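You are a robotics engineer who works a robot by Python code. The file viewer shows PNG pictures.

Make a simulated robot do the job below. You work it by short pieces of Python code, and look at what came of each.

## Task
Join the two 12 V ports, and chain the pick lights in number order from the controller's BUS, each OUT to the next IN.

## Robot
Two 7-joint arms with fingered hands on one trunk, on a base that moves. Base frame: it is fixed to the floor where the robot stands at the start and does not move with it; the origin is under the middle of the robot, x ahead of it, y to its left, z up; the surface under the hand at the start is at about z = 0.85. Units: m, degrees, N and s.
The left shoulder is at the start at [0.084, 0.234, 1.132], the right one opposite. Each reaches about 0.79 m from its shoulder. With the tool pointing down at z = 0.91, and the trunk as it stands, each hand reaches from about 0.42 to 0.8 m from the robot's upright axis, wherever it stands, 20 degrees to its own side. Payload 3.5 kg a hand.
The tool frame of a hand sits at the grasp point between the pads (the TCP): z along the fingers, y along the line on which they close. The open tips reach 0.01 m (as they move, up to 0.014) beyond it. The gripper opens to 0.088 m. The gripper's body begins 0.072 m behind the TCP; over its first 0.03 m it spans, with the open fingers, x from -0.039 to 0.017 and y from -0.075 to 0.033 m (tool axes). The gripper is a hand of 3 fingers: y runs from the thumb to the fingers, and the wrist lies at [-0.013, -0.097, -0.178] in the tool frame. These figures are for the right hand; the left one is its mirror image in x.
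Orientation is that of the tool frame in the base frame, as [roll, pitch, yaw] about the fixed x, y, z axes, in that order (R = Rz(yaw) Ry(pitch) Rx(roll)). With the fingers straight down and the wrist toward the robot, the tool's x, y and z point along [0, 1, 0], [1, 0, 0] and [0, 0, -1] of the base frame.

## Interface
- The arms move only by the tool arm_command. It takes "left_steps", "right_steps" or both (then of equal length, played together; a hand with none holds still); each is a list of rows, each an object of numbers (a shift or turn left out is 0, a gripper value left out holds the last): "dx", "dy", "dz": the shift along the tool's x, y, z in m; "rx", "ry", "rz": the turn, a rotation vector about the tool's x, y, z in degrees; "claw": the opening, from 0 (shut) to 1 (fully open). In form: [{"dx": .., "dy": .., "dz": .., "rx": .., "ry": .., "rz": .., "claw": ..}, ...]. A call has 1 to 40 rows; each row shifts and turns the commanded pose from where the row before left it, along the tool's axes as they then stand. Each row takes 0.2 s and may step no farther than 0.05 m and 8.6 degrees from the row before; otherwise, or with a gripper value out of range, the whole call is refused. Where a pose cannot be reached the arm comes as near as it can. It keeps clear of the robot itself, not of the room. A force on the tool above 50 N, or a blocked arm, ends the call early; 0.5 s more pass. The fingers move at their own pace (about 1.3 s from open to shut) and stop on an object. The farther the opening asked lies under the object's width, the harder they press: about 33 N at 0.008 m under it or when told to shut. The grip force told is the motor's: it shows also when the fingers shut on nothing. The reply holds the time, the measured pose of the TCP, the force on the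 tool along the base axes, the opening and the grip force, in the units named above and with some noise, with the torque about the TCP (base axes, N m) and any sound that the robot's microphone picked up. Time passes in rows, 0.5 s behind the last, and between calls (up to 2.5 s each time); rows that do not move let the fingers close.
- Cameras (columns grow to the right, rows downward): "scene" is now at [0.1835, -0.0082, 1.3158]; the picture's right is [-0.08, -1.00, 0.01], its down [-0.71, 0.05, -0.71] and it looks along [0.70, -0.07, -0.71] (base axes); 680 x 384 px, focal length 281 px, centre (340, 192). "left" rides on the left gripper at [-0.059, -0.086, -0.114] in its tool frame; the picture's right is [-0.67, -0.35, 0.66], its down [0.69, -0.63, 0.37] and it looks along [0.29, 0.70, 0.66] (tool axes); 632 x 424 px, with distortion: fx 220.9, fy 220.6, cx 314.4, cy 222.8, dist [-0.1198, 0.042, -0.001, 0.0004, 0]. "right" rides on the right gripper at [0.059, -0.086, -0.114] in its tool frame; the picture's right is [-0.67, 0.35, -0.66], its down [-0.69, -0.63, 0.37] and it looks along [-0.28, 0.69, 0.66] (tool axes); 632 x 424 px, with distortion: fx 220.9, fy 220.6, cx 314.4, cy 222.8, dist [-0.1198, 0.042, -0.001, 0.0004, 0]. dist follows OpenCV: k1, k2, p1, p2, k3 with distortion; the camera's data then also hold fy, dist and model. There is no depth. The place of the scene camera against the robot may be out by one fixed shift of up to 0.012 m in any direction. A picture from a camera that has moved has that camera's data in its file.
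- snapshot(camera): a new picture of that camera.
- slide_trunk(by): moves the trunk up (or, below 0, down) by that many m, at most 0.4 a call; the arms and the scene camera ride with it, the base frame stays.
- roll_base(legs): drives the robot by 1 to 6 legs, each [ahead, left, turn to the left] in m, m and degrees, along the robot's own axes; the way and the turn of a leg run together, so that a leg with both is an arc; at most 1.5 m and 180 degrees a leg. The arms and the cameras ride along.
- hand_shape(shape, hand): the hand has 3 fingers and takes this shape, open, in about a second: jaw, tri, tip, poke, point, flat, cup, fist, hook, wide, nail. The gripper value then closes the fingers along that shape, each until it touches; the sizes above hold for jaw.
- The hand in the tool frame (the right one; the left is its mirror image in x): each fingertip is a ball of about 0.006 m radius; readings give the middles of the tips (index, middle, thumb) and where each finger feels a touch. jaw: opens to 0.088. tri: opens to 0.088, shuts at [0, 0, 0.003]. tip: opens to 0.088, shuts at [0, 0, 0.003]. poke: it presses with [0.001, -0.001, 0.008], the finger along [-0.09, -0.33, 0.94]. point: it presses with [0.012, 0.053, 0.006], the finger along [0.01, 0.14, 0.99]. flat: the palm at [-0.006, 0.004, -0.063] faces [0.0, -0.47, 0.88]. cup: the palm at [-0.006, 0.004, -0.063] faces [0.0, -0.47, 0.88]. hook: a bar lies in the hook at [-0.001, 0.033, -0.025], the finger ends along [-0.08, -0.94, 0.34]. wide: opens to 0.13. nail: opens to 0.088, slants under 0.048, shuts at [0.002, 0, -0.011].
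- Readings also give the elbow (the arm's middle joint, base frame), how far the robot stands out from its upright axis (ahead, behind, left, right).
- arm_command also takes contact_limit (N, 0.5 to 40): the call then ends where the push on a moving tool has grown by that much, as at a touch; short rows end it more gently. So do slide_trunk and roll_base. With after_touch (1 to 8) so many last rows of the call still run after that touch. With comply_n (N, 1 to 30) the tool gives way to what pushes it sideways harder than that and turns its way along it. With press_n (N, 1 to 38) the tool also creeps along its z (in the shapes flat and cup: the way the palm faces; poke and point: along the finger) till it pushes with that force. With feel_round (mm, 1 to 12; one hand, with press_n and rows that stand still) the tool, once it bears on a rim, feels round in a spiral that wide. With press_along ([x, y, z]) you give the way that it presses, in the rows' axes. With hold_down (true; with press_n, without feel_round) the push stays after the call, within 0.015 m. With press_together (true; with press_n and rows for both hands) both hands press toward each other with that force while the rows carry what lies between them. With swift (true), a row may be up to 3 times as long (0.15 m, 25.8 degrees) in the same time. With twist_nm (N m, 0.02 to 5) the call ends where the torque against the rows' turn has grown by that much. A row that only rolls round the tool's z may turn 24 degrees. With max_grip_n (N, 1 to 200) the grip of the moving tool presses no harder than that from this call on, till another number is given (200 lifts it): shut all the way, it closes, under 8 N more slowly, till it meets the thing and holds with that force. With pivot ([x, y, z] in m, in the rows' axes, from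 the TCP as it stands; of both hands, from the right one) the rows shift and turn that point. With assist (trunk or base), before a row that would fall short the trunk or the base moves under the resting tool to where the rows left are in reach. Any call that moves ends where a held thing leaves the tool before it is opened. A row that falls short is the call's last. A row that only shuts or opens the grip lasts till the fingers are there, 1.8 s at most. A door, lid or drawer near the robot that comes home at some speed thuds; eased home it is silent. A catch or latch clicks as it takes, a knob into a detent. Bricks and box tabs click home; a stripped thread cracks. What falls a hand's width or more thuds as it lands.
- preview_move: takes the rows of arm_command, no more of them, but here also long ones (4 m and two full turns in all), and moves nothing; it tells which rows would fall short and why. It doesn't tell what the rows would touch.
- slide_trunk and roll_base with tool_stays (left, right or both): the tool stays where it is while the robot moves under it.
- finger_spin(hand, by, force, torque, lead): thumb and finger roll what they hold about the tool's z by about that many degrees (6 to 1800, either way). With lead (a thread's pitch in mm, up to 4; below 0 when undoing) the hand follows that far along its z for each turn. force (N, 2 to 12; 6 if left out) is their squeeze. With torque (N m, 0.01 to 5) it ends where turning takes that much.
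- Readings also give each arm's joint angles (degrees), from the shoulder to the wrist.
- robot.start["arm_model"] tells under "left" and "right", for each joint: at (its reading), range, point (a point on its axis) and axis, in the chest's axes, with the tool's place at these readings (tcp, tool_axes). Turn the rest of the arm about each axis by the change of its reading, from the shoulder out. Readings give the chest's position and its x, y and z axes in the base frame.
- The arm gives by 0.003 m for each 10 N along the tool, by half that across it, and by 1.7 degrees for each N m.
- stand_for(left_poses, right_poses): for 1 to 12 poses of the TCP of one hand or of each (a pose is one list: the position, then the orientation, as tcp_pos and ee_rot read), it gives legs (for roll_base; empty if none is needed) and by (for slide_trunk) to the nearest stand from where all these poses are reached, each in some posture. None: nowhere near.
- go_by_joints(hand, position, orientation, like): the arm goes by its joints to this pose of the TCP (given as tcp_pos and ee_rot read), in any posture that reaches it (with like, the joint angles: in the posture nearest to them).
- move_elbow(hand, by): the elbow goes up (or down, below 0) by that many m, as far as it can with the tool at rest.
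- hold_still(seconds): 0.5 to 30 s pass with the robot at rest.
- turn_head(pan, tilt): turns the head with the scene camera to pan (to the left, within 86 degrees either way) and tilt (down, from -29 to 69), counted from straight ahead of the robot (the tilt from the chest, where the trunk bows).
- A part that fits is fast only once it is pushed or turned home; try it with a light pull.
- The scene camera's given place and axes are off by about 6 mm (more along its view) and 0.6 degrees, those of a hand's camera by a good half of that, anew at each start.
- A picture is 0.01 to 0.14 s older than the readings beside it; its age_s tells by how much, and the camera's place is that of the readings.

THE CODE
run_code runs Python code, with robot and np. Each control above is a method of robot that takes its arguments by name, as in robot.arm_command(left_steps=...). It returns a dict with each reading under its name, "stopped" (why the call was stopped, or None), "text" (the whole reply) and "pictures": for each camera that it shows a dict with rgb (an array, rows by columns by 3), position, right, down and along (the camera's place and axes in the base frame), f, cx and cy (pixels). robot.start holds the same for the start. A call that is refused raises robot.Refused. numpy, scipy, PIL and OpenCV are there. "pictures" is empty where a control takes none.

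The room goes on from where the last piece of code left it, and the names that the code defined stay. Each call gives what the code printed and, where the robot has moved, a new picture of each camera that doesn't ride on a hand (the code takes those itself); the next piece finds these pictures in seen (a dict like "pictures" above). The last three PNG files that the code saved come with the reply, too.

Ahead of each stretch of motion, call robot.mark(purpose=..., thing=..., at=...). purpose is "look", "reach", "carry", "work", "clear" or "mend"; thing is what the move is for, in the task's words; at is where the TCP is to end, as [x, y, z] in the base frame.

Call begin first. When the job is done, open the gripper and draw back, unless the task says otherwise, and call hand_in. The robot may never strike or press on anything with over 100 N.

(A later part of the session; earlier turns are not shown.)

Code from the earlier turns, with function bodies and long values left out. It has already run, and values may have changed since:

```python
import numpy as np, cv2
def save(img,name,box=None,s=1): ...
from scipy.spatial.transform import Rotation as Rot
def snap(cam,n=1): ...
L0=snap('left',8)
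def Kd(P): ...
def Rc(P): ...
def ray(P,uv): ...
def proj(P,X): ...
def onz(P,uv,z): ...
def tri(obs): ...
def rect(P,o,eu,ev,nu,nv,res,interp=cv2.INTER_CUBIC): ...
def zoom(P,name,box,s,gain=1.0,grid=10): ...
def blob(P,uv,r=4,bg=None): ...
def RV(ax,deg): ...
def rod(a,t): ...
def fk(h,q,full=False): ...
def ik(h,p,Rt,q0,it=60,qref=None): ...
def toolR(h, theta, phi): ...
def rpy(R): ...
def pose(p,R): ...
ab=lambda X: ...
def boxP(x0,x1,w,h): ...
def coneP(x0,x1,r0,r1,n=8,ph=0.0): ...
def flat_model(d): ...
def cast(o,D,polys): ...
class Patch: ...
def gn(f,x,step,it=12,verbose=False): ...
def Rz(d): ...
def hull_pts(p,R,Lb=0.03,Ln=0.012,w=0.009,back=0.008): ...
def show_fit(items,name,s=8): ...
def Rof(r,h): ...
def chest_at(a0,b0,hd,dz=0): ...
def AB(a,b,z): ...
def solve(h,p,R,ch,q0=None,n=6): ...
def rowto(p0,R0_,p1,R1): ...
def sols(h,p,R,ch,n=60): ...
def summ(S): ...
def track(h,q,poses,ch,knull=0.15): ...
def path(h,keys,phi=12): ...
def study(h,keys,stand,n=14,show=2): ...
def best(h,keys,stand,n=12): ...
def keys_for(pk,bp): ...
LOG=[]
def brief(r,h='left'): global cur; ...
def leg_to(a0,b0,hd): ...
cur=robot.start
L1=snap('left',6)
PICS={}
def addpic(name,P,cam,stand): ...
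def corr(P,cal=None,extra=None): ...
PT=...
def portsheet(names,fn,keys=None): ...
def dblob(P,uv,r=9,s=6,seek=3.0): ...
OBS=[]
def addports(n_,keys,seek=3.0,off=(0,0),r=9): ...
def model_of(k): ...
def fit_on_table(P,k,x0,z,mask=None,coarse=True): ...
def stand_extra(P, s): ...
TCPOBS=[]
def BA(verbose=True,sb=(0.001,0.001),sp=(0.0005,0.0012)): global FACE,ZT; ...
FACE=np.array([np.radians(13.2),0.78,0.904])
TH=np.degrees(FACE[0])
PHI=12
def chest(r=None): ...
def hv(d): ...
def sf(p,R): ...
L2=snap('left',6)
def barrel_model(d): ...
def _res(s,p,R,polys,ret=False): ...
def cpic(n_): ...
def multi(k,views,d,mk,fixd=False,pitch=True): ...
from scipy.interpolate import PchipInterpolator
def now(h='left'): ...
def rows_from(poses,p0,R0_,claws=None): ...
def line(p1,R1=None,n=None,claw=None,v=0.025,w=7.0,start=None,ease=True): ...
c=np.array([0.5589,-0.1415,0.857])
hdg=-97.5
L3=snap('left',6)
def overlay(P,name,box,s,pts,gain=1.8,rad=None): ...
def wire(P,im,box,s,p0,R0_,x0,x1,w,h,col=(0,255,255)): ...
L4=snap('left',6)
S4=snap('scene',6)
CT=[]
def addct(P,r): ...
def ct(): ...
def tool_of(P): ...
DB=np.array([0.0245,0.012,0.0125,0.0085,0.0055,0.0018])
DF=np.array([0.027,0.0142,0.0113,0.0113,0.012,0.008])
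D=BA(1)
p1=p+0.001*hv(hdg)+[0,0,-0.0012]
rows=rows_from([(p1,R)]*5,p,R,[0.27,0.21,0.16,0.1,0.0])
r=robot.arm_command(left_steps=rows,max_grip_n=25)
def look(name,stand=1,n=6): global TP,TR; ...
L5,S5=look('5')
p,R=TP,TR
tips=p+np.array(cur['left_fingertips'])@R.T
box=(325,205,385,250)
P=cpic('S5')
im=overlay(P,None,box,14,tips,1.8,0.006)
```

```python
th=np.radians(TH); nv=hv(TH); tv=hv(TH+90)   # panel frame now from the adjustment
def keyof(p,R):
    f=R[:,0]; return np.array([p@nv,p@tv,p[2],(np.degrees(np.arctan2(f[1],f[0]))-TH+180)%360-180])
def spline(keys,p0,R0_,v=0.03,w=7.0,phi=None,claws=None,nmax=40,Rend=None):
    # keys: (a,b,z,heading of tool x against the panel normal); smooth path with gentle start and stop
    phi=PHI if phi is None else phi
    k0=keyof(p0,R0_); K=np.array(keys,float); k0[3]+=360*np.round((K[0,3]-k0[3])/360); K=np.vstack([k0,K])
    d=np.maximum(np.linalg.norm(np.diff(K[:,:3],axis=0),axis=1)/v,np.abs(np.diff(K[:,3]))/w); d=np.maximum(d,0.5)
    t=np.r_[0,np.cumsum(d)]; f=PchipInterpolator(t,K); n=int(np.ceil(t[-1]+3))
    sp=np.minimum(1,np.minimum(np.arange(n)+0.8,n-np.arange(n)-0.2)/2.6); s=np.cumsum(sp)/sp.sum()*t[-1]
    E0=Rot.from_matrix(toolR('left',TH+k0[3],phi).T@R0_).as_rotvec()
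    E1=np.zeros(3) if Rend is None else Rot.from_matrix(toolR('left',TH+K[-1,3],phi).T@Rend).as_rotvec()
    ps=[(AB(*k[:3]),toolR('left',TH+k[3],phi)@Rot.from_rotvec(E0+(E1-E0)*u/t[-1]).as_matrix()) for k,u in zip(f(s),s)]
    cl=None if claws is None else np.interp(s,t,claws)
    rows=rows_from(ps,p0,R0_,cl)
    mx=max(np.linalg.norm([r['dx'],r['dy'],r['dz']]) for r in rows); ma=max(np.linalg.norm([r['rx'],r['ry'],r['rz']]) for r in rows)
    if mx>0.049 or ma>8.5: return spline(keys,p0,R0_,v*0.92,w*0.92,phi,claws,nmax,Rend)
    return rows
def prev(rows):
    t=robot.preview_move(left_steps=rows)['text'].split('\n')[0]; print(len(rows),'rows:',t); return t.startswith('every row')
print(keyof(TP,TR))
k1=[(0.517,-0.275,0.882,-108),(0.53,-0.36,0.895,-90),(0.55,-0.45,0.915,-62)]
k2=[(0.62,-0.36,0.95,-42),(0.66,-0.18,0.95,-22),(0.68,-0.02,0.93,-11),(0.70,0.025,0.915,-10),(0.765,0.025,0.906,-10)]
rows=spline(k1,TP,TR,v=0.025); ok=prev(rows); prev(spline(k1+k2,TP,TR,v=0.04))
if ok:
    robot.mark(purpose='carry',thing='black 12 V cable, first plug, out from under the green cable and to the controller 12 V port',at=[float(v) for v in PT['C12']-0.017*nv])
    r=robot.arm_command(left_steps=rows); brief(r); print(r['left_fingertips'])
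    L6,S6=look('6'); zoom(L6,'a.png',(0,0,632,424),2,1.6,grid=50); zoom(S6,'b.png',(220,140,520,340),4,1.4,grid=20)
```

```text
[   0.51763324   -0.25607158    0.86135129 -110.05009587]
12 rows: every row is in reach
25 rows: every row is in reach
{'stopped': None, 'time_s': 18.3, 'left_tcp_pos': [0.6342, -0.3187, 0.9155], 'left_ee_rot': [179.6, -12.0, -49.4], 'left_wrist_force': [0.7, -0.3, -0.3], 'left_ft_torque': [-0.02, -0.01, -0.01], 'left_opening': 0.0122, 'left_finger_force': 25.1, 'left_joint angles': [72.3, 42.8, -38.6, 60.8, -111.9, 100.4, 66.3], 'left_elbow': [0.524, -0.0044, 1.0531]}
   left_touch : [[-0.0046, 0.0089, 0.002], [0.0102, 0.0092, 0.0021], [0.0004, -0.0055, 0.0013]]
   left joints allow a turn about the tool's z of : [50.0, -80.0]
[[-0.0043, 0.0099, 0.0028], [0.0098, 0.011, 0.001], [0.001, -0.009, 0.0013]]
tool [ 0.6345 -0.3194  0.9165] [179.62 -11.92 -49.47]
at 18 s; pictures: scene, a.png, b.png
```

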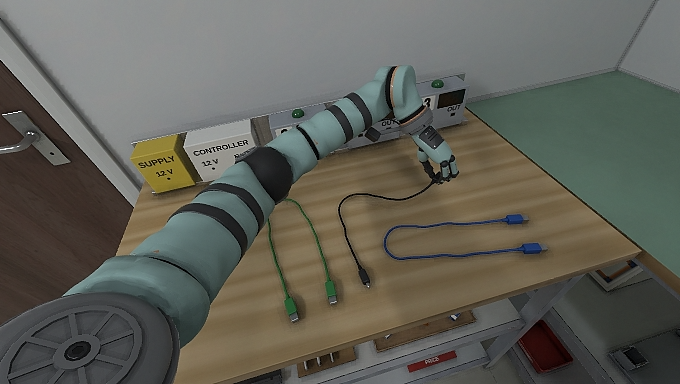

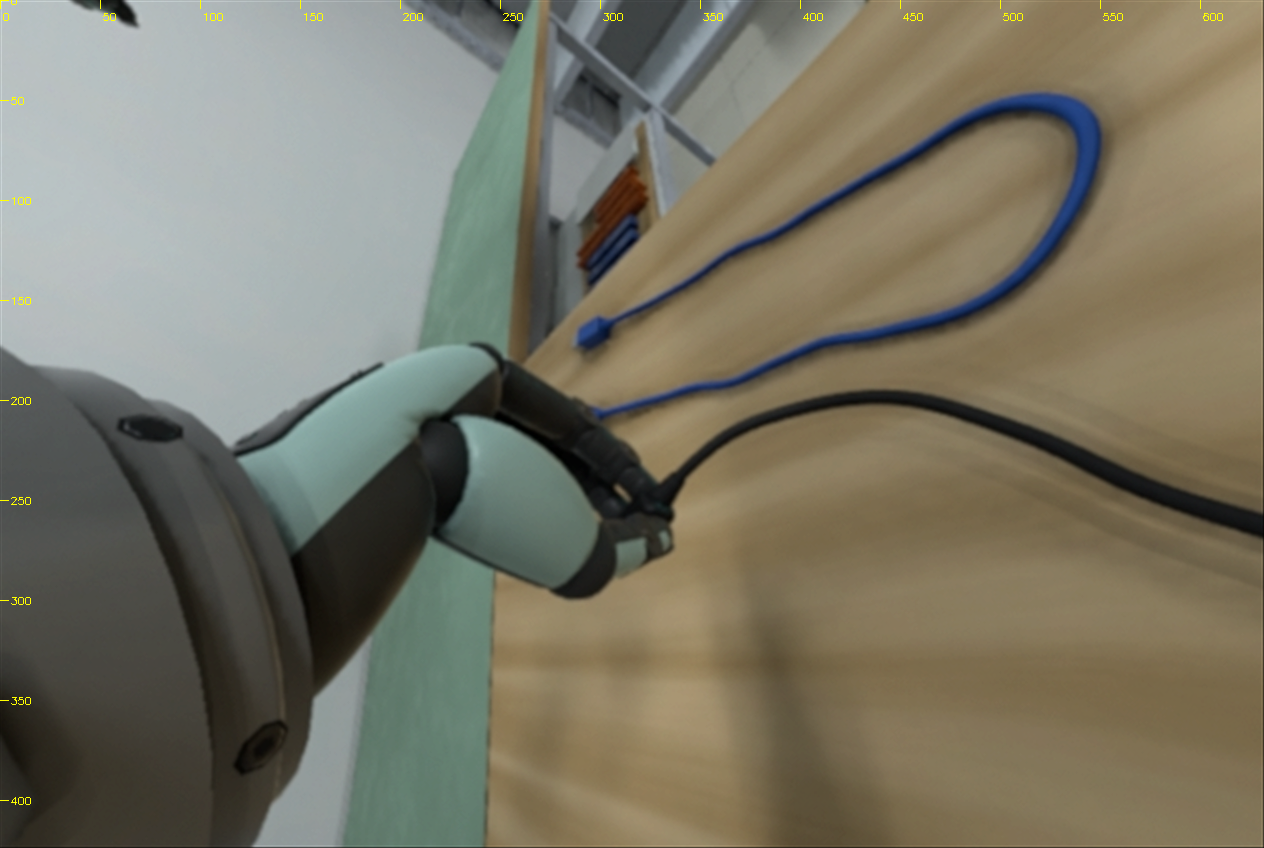

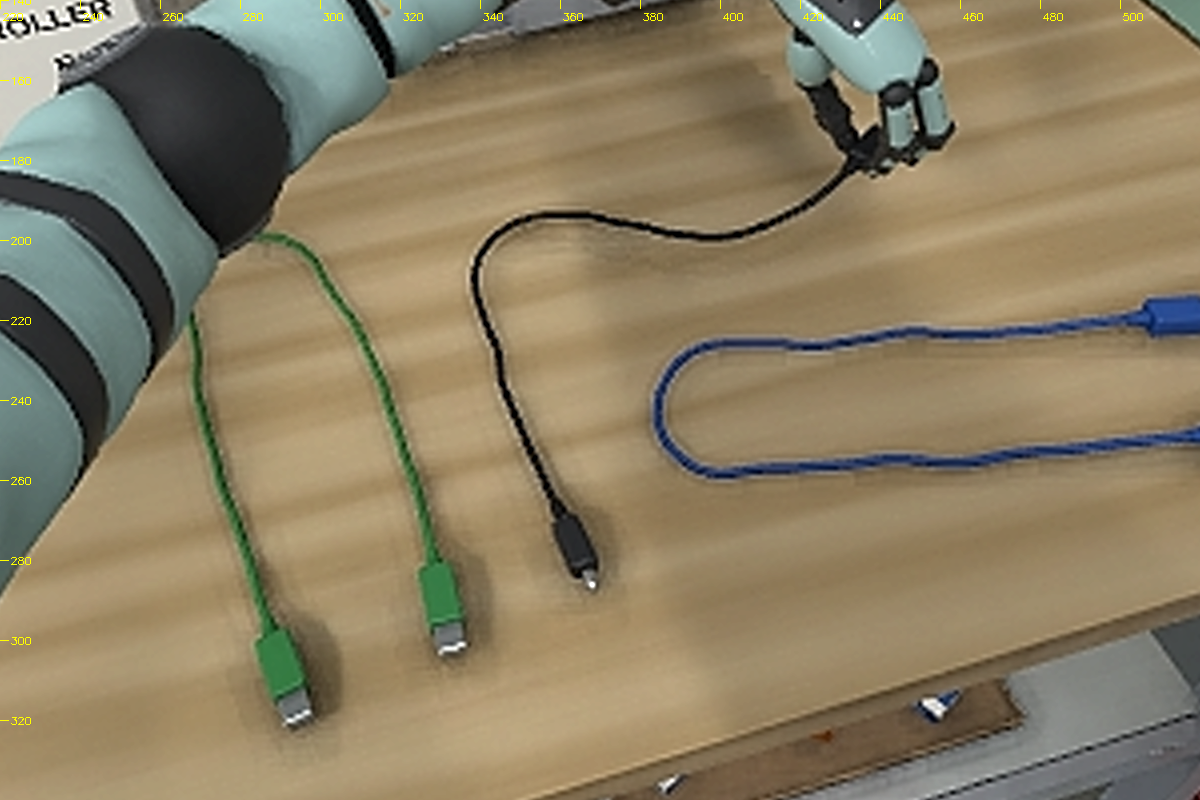

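```python
def plug_in_tool(x):
    # x: front-face centre (3, tool frame), yaw, pitch, roll against the nominal (level at the lean PHI)
    Rn=toolR('left',0,PHI).T
    return np.array(x[:3]),Rn@Rz(x[3])@RV([0,1,0],-x[4])@RV([1,0,0],x[5])
def nominal(front,up,left=0.0):
    return np.r_[toolR('left',0,PHI).T@[front,left,up],0,0,0]
def draw_plug(P,im,box,s,p,R,k):
    d=DB if k=='blk' else DF
    if k=='blk': wire(P,im,box,s,p,R,-d[0],0,d[1],d[2]); wire(P,im,box,s,p,R,0,d[3],d[4]*.8,d[4]*.8,(255,0,255))
    else: wire(P,im,box,s,p,R,-d[0],0,d[1],d[2]); wire(P,im,box,s,p,R,0,d[3],d[4],d[5],(255,0,255))
    U=np.round((proj(P,np.array([p+R@[x,0,0] for x in (-d[0],-d[0]-0.012,-d[0]-0.025)]))-box[:2])*s).astype(int)
    cv2.line(im,tuple(U[0]),tuple(U[2]),(0,255,0),1); cv2.circle(im,tuple(U[1]),3,(0,255,0),1)
def view_held(name,x,k,fn='a.png',extra=[]):
    p0,R0_=tool_of(PICS['L'+name]); pp,Rp=plug_in_tool(x); p=p0+R0_@pp; R=R0_@Rp; ims=[]
    for n_,hw,s,g in (('L'+name,40,8,3.0),('S'+name,20,16,1.8)):
        P=cpic(n_); uv=np.round(proj(P,p-0.012*R[:,0])); box=(uv[0]-hw,uv[1]-hw,uv[0]+hw,uv[1]+hw)
        im0=zoom(P,None,box,s,g); im=overlay(P,None,box,s,extra,g); draw_plug(P,im,box,s,p,R,k); ims.append(np.vstack([im0,im]))
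    save(np.hstack(ims),fn)
XH=nominal(0.0165,-0.004,-0.0015); print(XH)
view_held('6',XH,'blk')
```

```text
[0.01530779 0.0015     0.00734313 0.         0.         0.        ]
at 18 s; pictures: a.png
```

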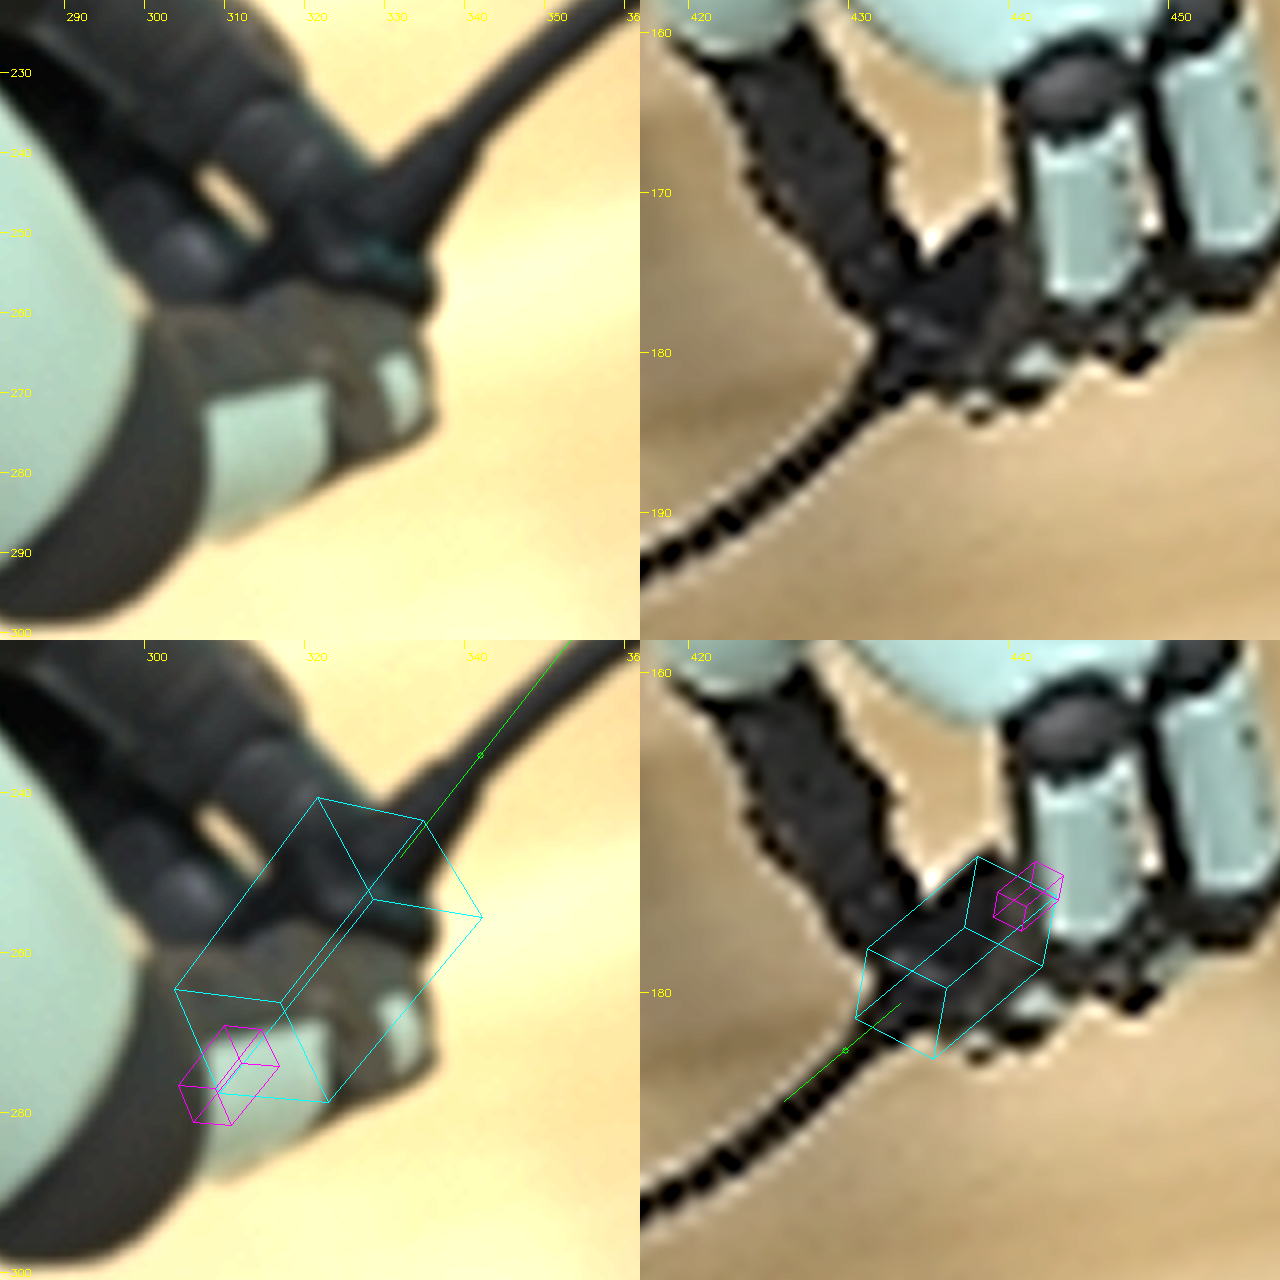

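```python
def tcp_for(port,XH,gap,Rp=None,off=(0,0)):
    # tool pose that puts the plug's front-face centre `gap` before the port, along the normal
    pp,Rr_=plug_in_tool(XH); Rw=Rz(TH) if Rp is None else Rp
    R=Rw@Rr_.T; return port-gap*nv+off[0]*tv+[0,0,off[1]]-R@pp,R
XH=nominal(0.018,-0.004,-0.0015)
pe,Re=tcp_for(PT['C12'],XH,0.040); ke=keyof(pe,Re); print(ke)
rows=spline([(0.61,-0.37,0.945,-45),(0.655,-0.18,0.95,-20),(0.685,-0.02,0.925,-4),ke],TP,TR,v=0.035)
if prev(rows):
    r=robot.arm_command(left_steps=rows); brief(r); print(r['left_fingertips'])
    L7,S7=look('7'); zoom(L7,'a.png',(0,0,632,424),2,1.6,grid=50); view_held('7',XH,'blk','b.png',[PT['C12']])
```

```text
[0.72481873 0.03526938 0.90625542 0.        ]
19 rows: every row is in reach
{'stopped': None, 'time_s': 23.2, 'left_tcp_pos': [0.6997, 0.1931, 0.9043], 'left_ee_rot': [179.9, -11.9, 12.8], 'left_wrist_force': [0.7, -0.6, 0.1], 'left_ft_torque': [-0.01, 0.0, -0.03], 'left_opening': 0.0123, 'left_finger_force': 24.9, 'left_joint angles': [-12.6, 73.3, 35.1, 79.7, -102.7, 88.0, 83.3], 'left_elbow': [0.3688, 0.3166, 1.0467]}
   left_touch : [[-0.0044, 0.0096, 0.0016], [0.0107, 0.0087, 0.0022], [-0.0003, -0.005, 0.0009]]
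   left joints allow a turn about the tool's z of : [360.0, -70.0]
[[-0.0043, 0.0099, 0.0028], [0.0098, 0.011, 0.001], [0.0005, -0.0074, 0.0007]]
tool [0.7002 0.1936 0.9057] [179.93 -11.91  12.75]
at 23 s; pictures: scene, a.png, b.png
```

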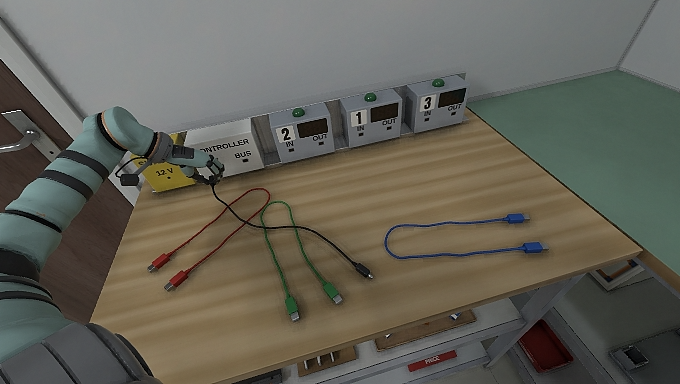

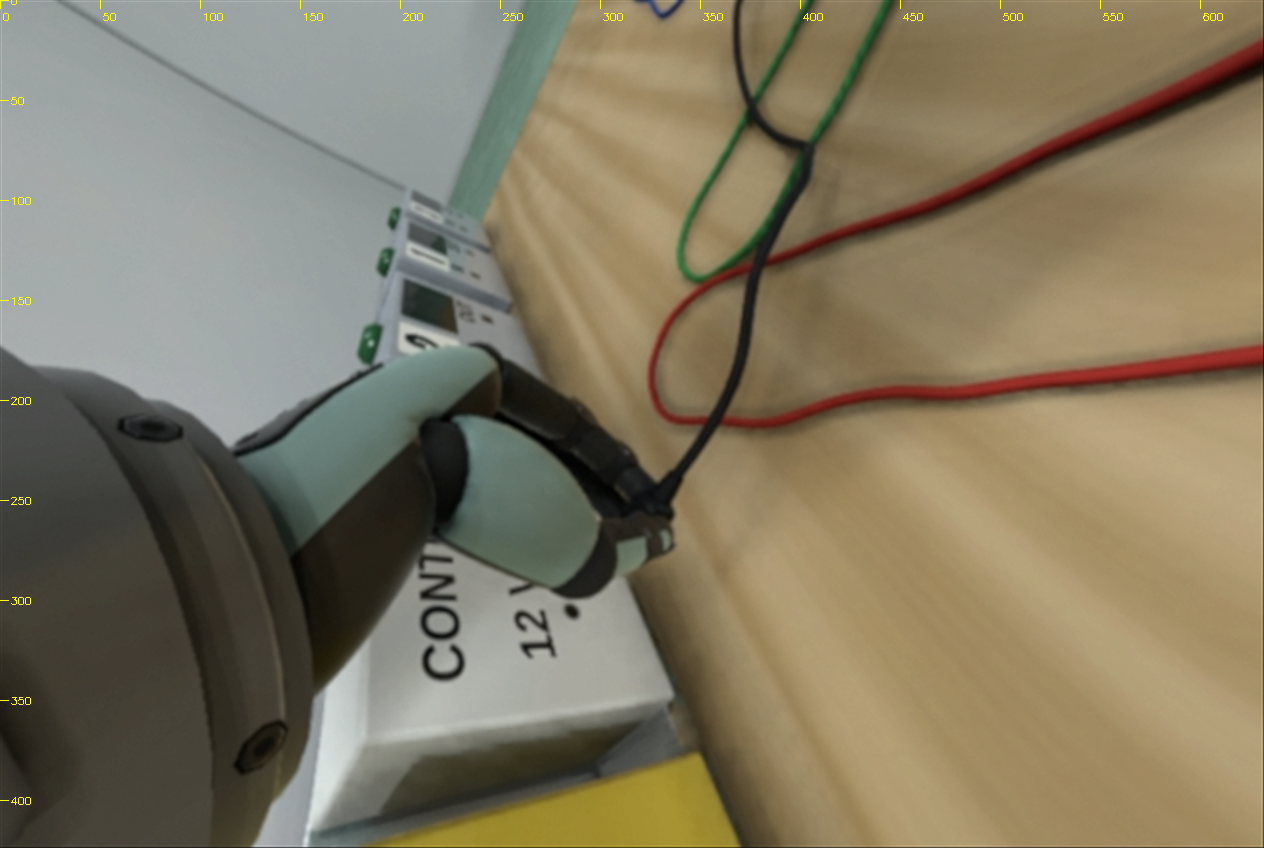

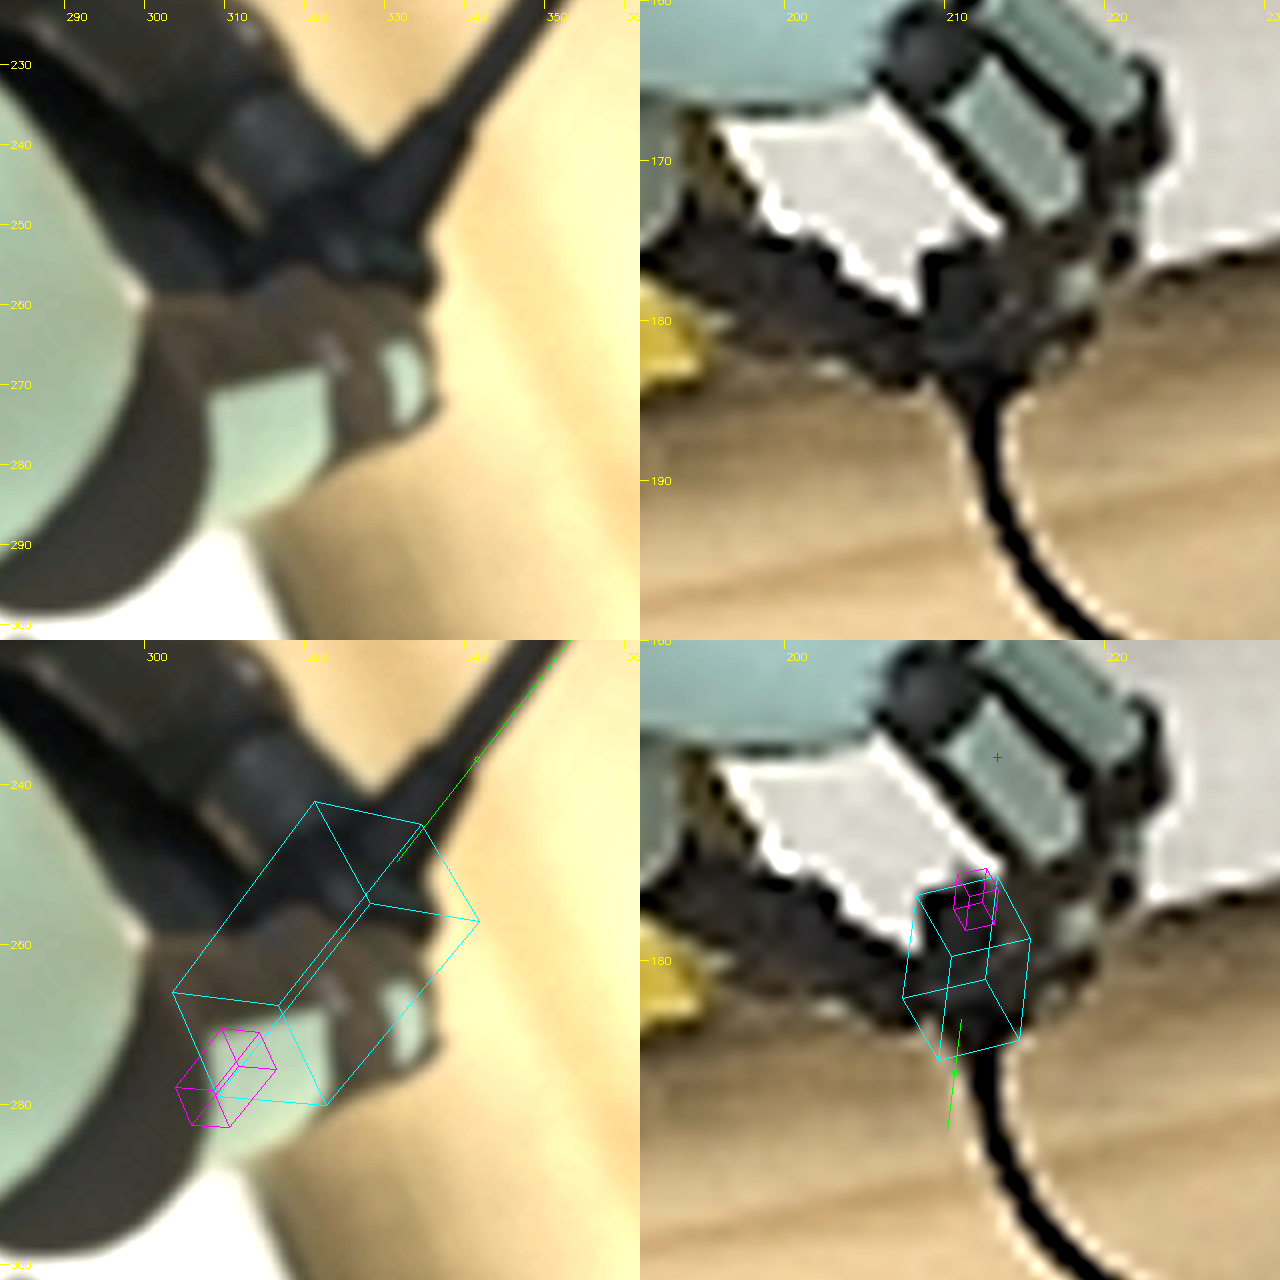

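```python
P=corr(L7)
for k in ('C12','2OUT','1IN'):
    u0=proj(P,PT[k]); uv=dblob(P,u0,r=7 if k=='C12' else 5,seek=2.5); print(k,u0.round(2),uv.round(2)); OBS.append(('L7',k,uv,0.25 if k=='C12' else 0.4))
addports('S7',['S12','BUS','2IN','2OUT','1IN','1OUT','3IN','3OUT'])
D=BA(1)
portsheet(['L7'],'a.png',['C12','2OUT','1IN'])
g=L7['rgb'].astype(float)
im=np.hstack([zoom(dict(rgb=(255*(PICS[n_]['rgb']/255.)**0.5).astype(np.uint8)),None,(300,220,360,280),10,1.5) for n_ in ('L6','L7')]); save(im,'b.png')
im=np.hstack([zoom(dict(rgb=(255*(PICS[n_]['rgb']/255.)**0.5).astype(np.uint8)),None,(300,220,360,280),10,1.5) for n_ in ('L4','L5')]); save(im,'c.png')
```

```text
C12 [287.13 303.72] [285.63 305.48]
2OUT [243.99 158.89] [243.34 159.44]
1IN [238.03 137.26] [237.45 137.6 ]
S [ -4.6  -1.8 -10.4] [-0.16 -0.06 -0.08] +- [1.2 1.4 1.1] [0.13 0.12 0.1 ]
L [-0.8  4.6  2.1] [0.19 0.16 0.39] +- [0.5 0.5 0.8] [0.1 0.1 0.1]
R [-0.2 -0.8 -0.7] [0.13 0.22 0.26] +- [1.4 1.2 1. ] [0.14 0.14 0.11]
stands {0: [-0.4, 0.1, -0.2], 1: [0.4, -0.1, 0.2]}
face 12.51 [0.784  0.9026] table 0.8504 +- [2.7 1.1 0.9] 0.6
{'L0': np.float64(0.14), 'L1': np.float64(0.07), 'L2': np.float64(0.1), 'L7': np.float64(0.08), 'R0': np.float64(0.11), 'R1': np.float64(0.06), 'S0': np.float64(0.14), 'S1': np.float64(0.15), 'S7': np.float64(0.06), 'tips': np.float64(0.15)}
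1IN [ 0.8424 -0.1772  0.9026] [ 0.7834 -0.3569  0.9026] [1.2 1.4 0.9]
1OUT [ 0.8597 -0.2554  0.9026] [ 0.7832 -0.437   0.9026] [1.4 1.4 0.9]
2IN [0.8011 0.0086 0.9026] [ 0.7837 -0.1666  0.9026] [1.1 1.2 0.9]
2OUT [ 0.8186 -0.0697  0.9026] [ 0.7836 -0.2467  0.9026] [1.1 1.3 0.9]
3IN [ 0.8836 -0.3628  0.9026] [ 0.783  -0.547   0.9026] [1.6 1.6 0.9]
3OUT [ 0.9009 -0.4409  0.9026] [ 0.7829 -0.627   0.9026] [1.7 1.7 0.9]
BUS [0.775  0.1261 0.9026] [ 0.7839 -0.0462  0.9026] [1.1 1.2 0.9]
C12 [0.7579 0.2044 0.9026] [0.7842 0.034  0.9026] [1.2 1.1 0.9]
S12 [0.7338 0.312  0.9026] [0.7842 0.1442 0.9026] [1.3 1.2 0.9]
at 23 s; pictures: a.png, b.png, c.png
```

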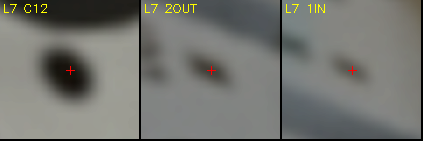

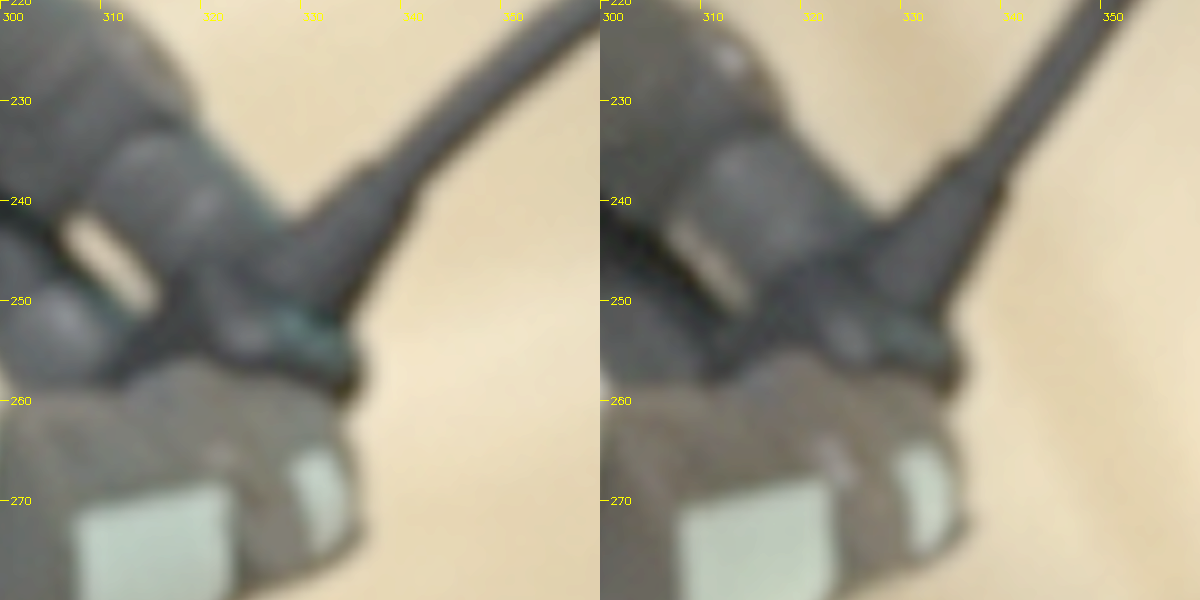

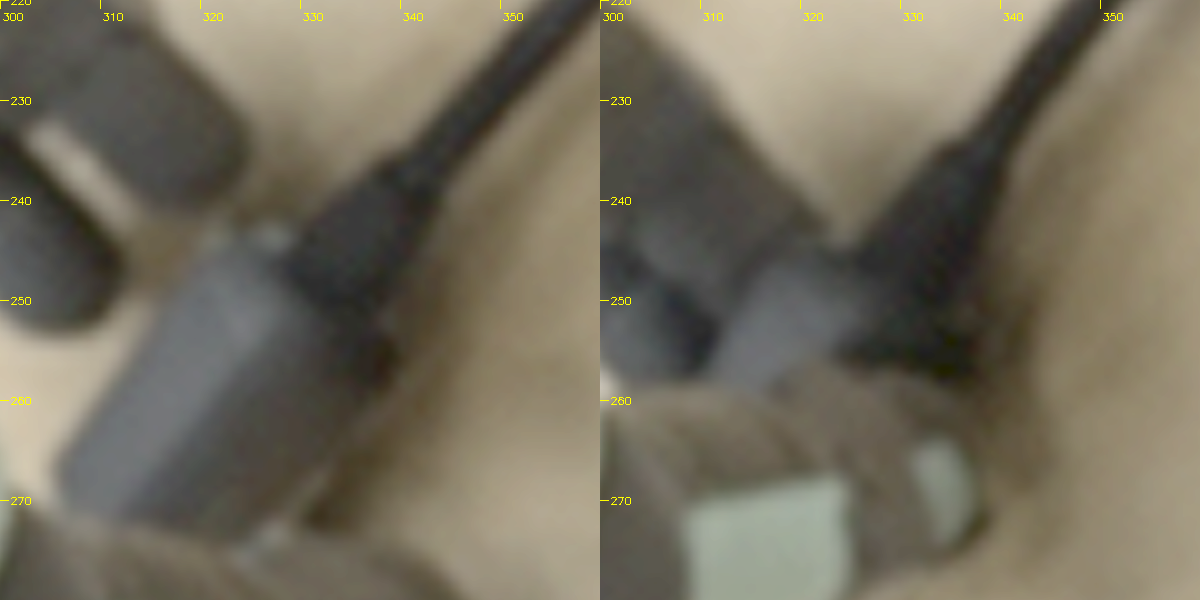

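```python
TH=np.degrees(FACE[0]); nv=hv(TH); tv=hv(TH+90)
def Ptool():
    t,Q=ct(); P=dict(L7); P['position']=t.copy(); P['right'],P['down'],P['along']=Q.T; return corr(P)
Pt=Ptool(); Rn=toolR('left',0,PHI).T
def uvh(along,left,up): return proj(Pt,Rn@np.array([along,left,up]))
u0=uvh(-0.013,-0.001,-0.005)
print(u0,[ (uvh(*(np.array([-0.013,-0.001,-0.005])+0.001*e))-u0).round(2) for e in np.eye(3)])
p4,R4=tool_of(L4); print('on bench',((PT['blkF']-p4)@Rz(hdg)).round(4))
# relief end seen on the bench at (340.7,238); which distance behind the centre is that?
cc=(PT['blkF']-p4)@Rz(hdg)
for d in (0.020,0.022,0.024): print(d,uvh(cc[0]-d,cc[1],cc[2]).round(1))
J=np.array([(uvh(*(np.array([-0.016,-0.001,-0.005])+0.001*e))-uvh(-0.016,-0.001,-0.005)) for e in np.eye(3)]).T
for dl in (-0.5,-1,-1.5,-2):
    s=np.linalg.solve(J[:,[0,2]],np.array([-2.7,-0.8])-J[:,1]*dl); print(dl,s.round(2))
```

```text
[337.85671199 244.60306402] [array([-0.83,  1.05]), array([0.64, 1.03]), array([-1.07, -0.23])]
on bench [ 0.0057 -0.0003 -0.0058]
0.02 [340.3 244.2]
0.022 [342. 242.]
0.024 [343.7 239.9]
-0.5 [0.2  2.06]
-1 [0.55 1.48]
-1.5 [0.89 0.9 ]
-2 [1.24 0.32]
at 23 s; pictures: none, as the robot has not moved
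```

```python
def gam(P,g=0.5): Q=dict(P); Q['rgb']=(255*(P['rgb']/255.)**g).astype(np.uint8); return Q
ims=[]
for n_ in ('L2','L3','L4'):
    P=cpic(n_); uv=np.round(proj(P,PT['blkF']-0.012*hv(hdg))); box=(uv[0]-25,uv[1]-25,uv[0]+25,uv[1]+25)
    im=zoom(gam(P),None,box,10,1.6,grid=5); im2=im.copy(); draw_plug(P,im2,box,10,PT['blkF']+0.0122*hv(hdg),Rz(hdg),'blk'); ims.append(np.vstack([im,im2]))
save(np.hstack(ims),'a.png')
X,e=tri([(cpic('L2'),(396.5,251)),(cpic('L3'),(353.8,241.4)),(cpic('L4'),(340.7,238))]); print(X,e,((X-PT['blkF'])@Rz(hdg)).round(4))
```

```text
[ 0.56154957 -0.11760048  0.85684508] [array([ 0.7, -1.1]), array([-1.6,  0.3]), array([0.9, 1.1])] [-0.0232 -0.0013  0.0002]
at 23 s; pictures: a.png
```

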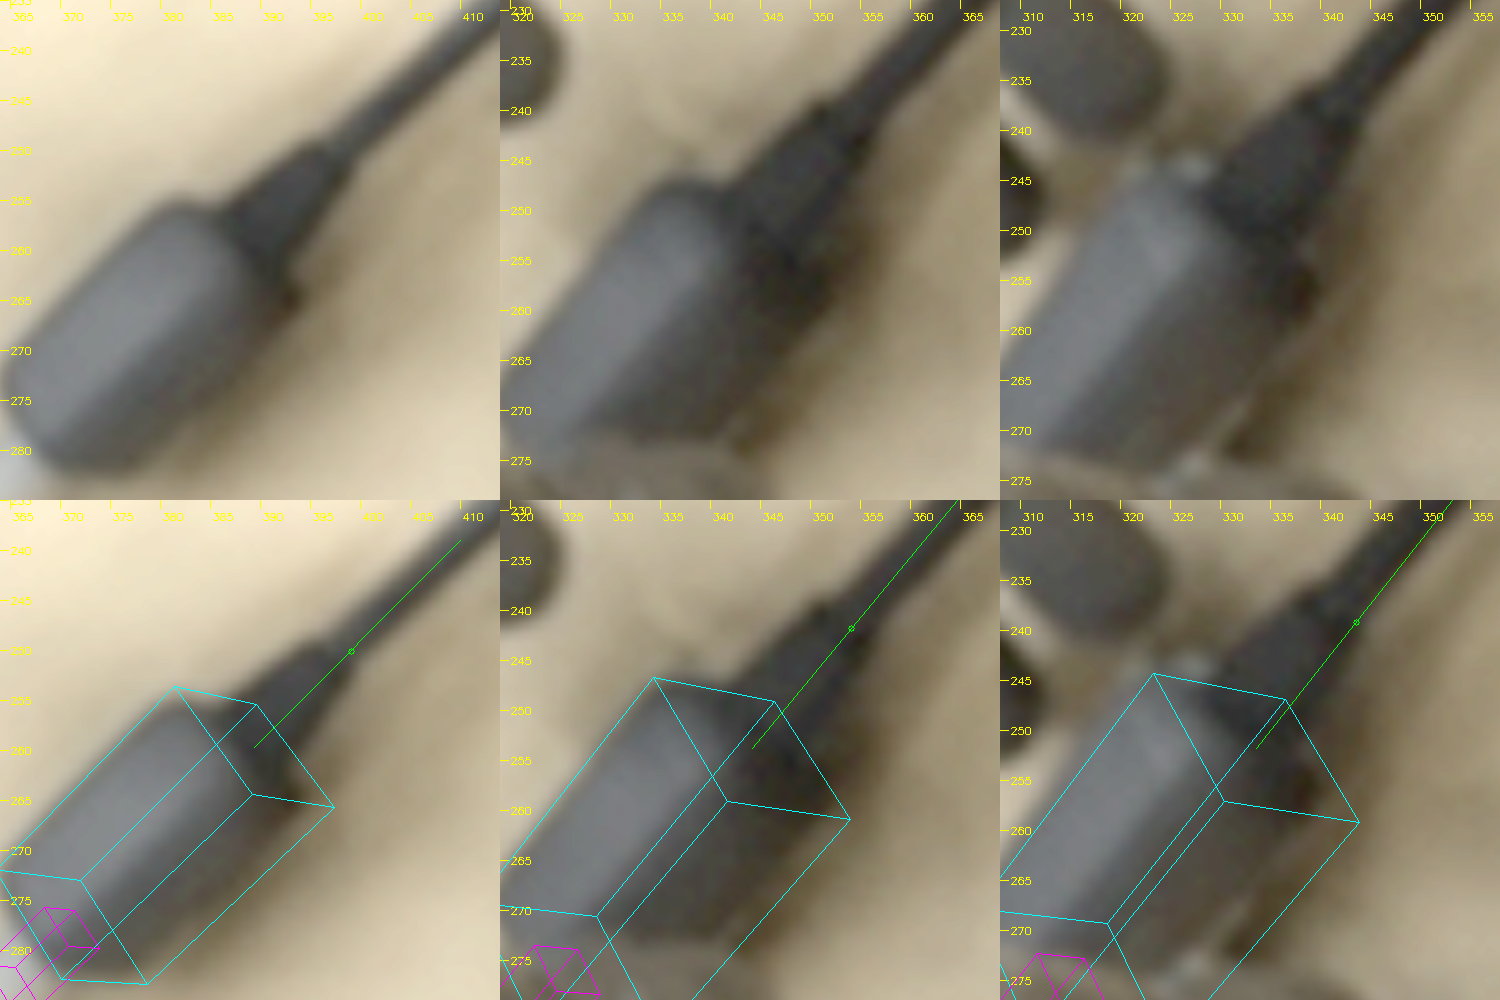

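```python
def tool_avg(P,r):
    p1,R1=tool_of(P); p2,R2=np.array(r['left_tcp_pos']),Rof(r,'left')
    return (p1+p2)/2,Rot.from_matrix([R1,R2]).mean().as_matrix()
TOOL={'7':tool_avg(L7,LOG[-1]),'6':tool_avg(L6,LOG[-2]),'5':tool_avg(L5,LOG[-3]),'4':tool_avg(L4,LOG[-4])}
def view_held(name,x,k,fn='a.png',extra=[],sh=12):
    p0,R0_=TOOL[name]; pp,Rp=plug_in_tool(x); p=p0+R0_@pp; R=R0_@Rp; ims=[]
    for n_,hw,s,g in (('L'+name,30,10,1.5),('S'+name,sh,300/sh,1.2)):
        if n_[0]=='L': P=Ptool(); P['rgb']=PICS[n_]['rgb']; a,b_=pp,Rp; ex=[R0_.T@(X-p0) for X in extra]
        else: P=cpic(n_); a,b_=p,R; ex=extra
        P=gam(P); uv=np.round(proj(P,a-0.016*b_[:,0])); box=(uv[0]-hw,uv[1]-hw,uv[0]+hw,uv[1]+hw)
        im0=zoom(P,None,box,s,g,5); im=overlay(P,None,box,s,ex,g); draw_plug(P,im,box,s,a,b_,k); ims.append(np.vstack([im0,im]))
    save(np.hstack(ims),fn)
XH=nominal(0.018,-0.0025,-0.002)
view_held('6',XH,'blk','a.png'); view_held('7',XH,'blk','b.png')
```

```text
at 23 s; pictures: a.png, b.png
```

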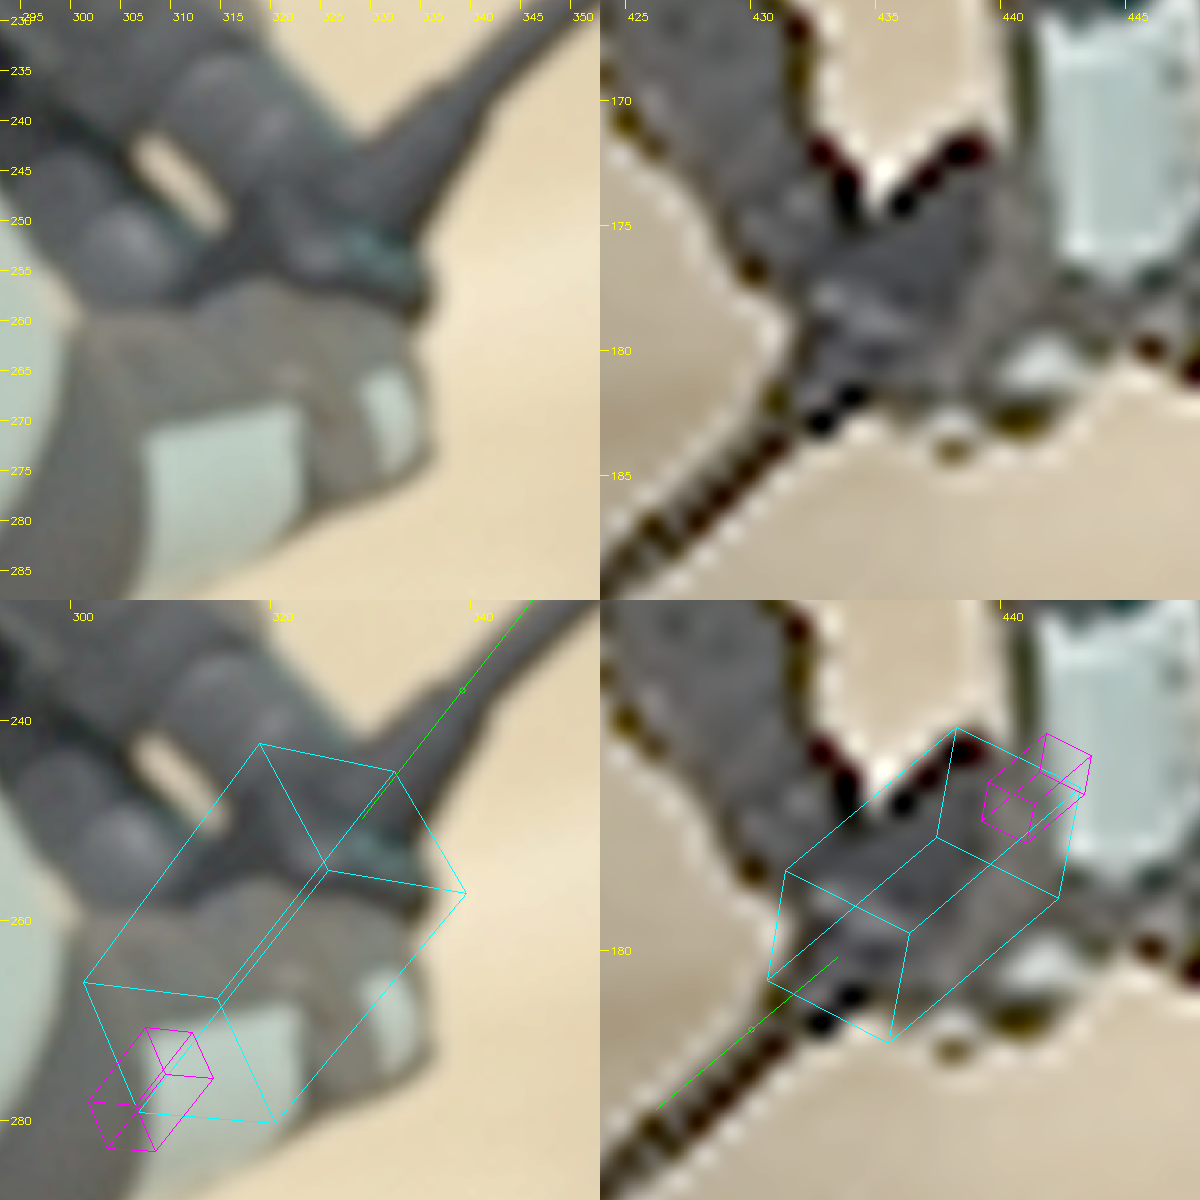

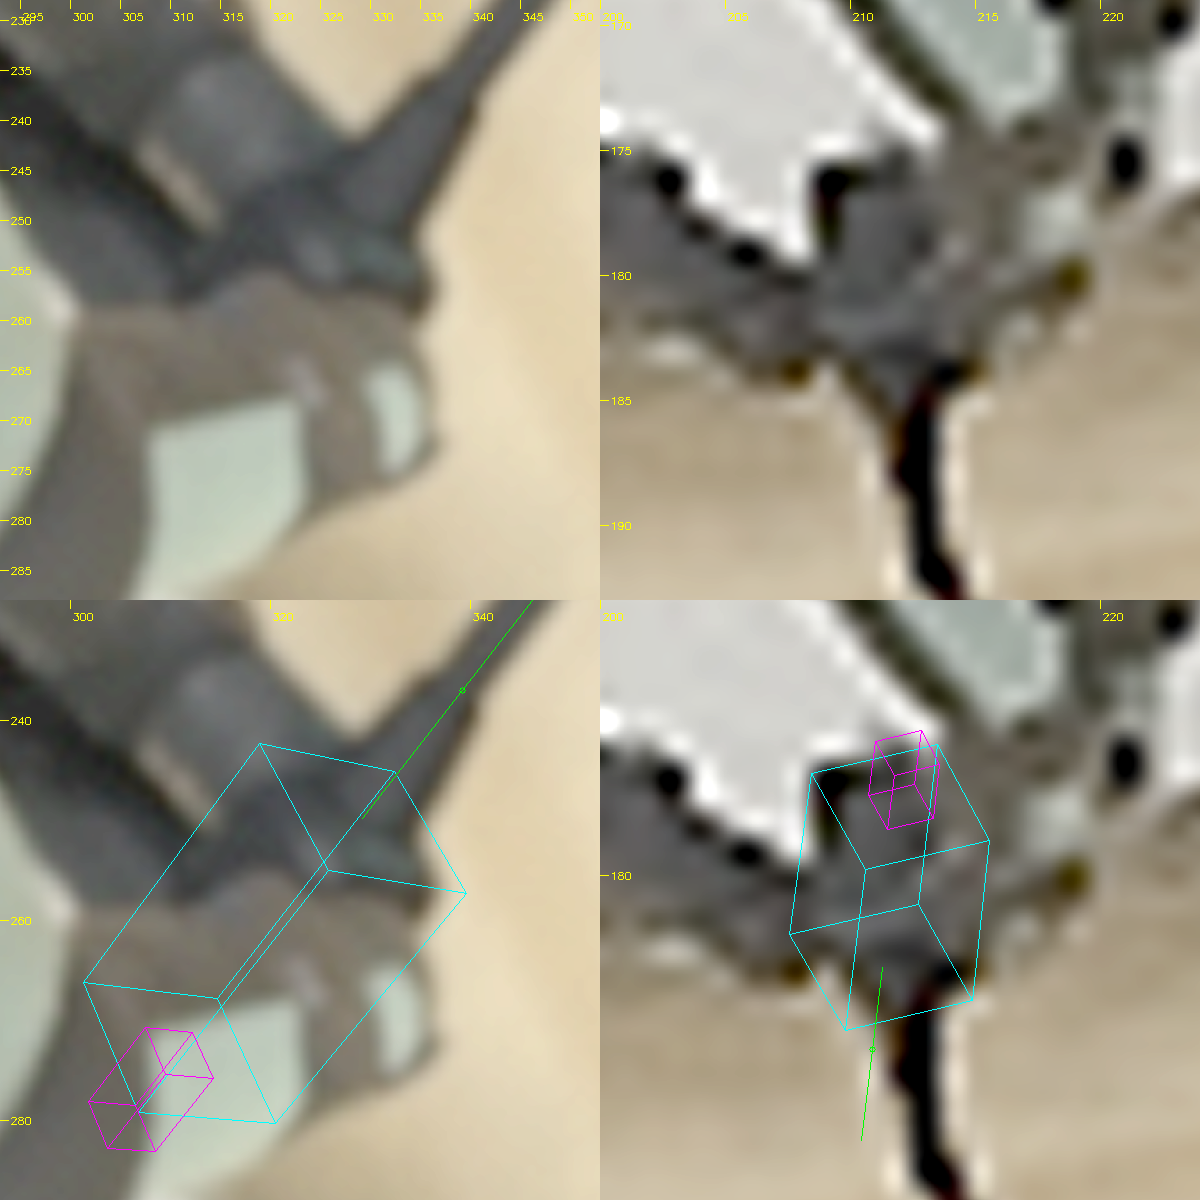

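```python
XH=nominal(0.018,-0.0027,-0.0013); XH[3:5]=3.5,2.5
def nose_state(p0,R0_,XH,port,Ln):
    pp,Rp=plug_in_tool(XH); R=R0_@Rp; tip=p0+R0_@pp+Ln*R[:,0]; d=tip-port
    f=R[:,0]; return 'tip: depth %.1f left %.1f up %.1f mm; yaw %.1f pitch %.1f'%(d@nv*1e3,d@tv*1e3,d[2]*1e3,np.degrees(np.arctan2(f@tv,f@nv)),np.degrees(np.arcsin(f[2])))
p0,R0_=TOOL['7']; print(nose_state(p0,R0_,XH,PT['C12'],0.0085))
p1,R1_=tcp_for(PT['C12'],XH,0.016); p2,_=tcp_for(PT['C12'],XH,0.003)
rows=line(p1,R1_,n=4,start=(p0,R0_))+line(p2,R1_,n=7,start=(p1,R1_),ease=False)
robot.mark(purpose='work',thing='push the black plug into the controller 12 V port',at=[float(v) for v in tcp_for(PT['C12'],XH,0)[0]])
r=robot.arm_command(left_steps=rows,contact_limit=3); brief(r); print(r['left_fingertips'])
def look(name,stand=1,n=6):
    global TP,TR
    P=snap('left',n); addpic('L'+name,P,'L',stand); addct(P,cur); S=snap('scene',n); addpic('S'+name,S,'S',stand)
    TP,TR=TOOL[name]=tool_avg(P,cur); print('tool',TP.round(4),rpy(TR).round(2),'panel',keyof(TP,TR).round(4)); return P,S
look('8'); print(nose_state(TP,TR,XH,PT['C12'],0.0085)); view_held('8',XH,'blk','a.png',[PT['C12']])
```

```text
tip: depth -32.4 left 1.1 up 0.1 mm; yaw 3.8 pitch 2.4
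{'stopped': "stopped in row 9 (left hand): the force on the tool changed by as much as was asked; the commanded pose now lies on the row's line, as far along as the tool got", 'time_s': 25.8, 'left_tcp_pos': [0.7291, 0.1999, 0.9046], 'left_ee_rot': [179.9, -9.9, 8.9], 'left_wrist_force': [-0.4, 0.7, -0.8], 'left_ft_torque': [0.03, 0.02, 0.03], 'left_opening': 0.0122, 'left_finger_force': 24.6, 'left_joint angles': [-0.6, 79.0, 22.7, 64.2, -99.0, 93.7, 71.3], 'left_elbow': [0.408, 0.2941, 1.0619]}
   left_touch : [[-0.0045, 0.0102, 0.0019], [0.0099, 0.0086, 0.0021], [0.0011, -0.0056, 0.0004]]
   left joints allow a turn about the tool's z of : [290.0, -80.0]
   stopped in row 9 (left hand) : the force on the tool changed by as much as was asked; the commanded pose now lies on the row's line, as far along as the tool got
[[-0.0043, 0.0099, 0.0028], [0.0098, 0.011, 0.001], [0.001, -0.0076, 0.0013]]
tool [0.7282 0.2002 0.9055] [179.94  -9.82   8.9 ] panel [ 0.7543  0.0377  0.9055 -3.6097]
tip: depth -3.6 left -0.1 up -0.4 mm; yaw -0.1 pitch 0.3
at 26 s; pictures: scene, a.png
```

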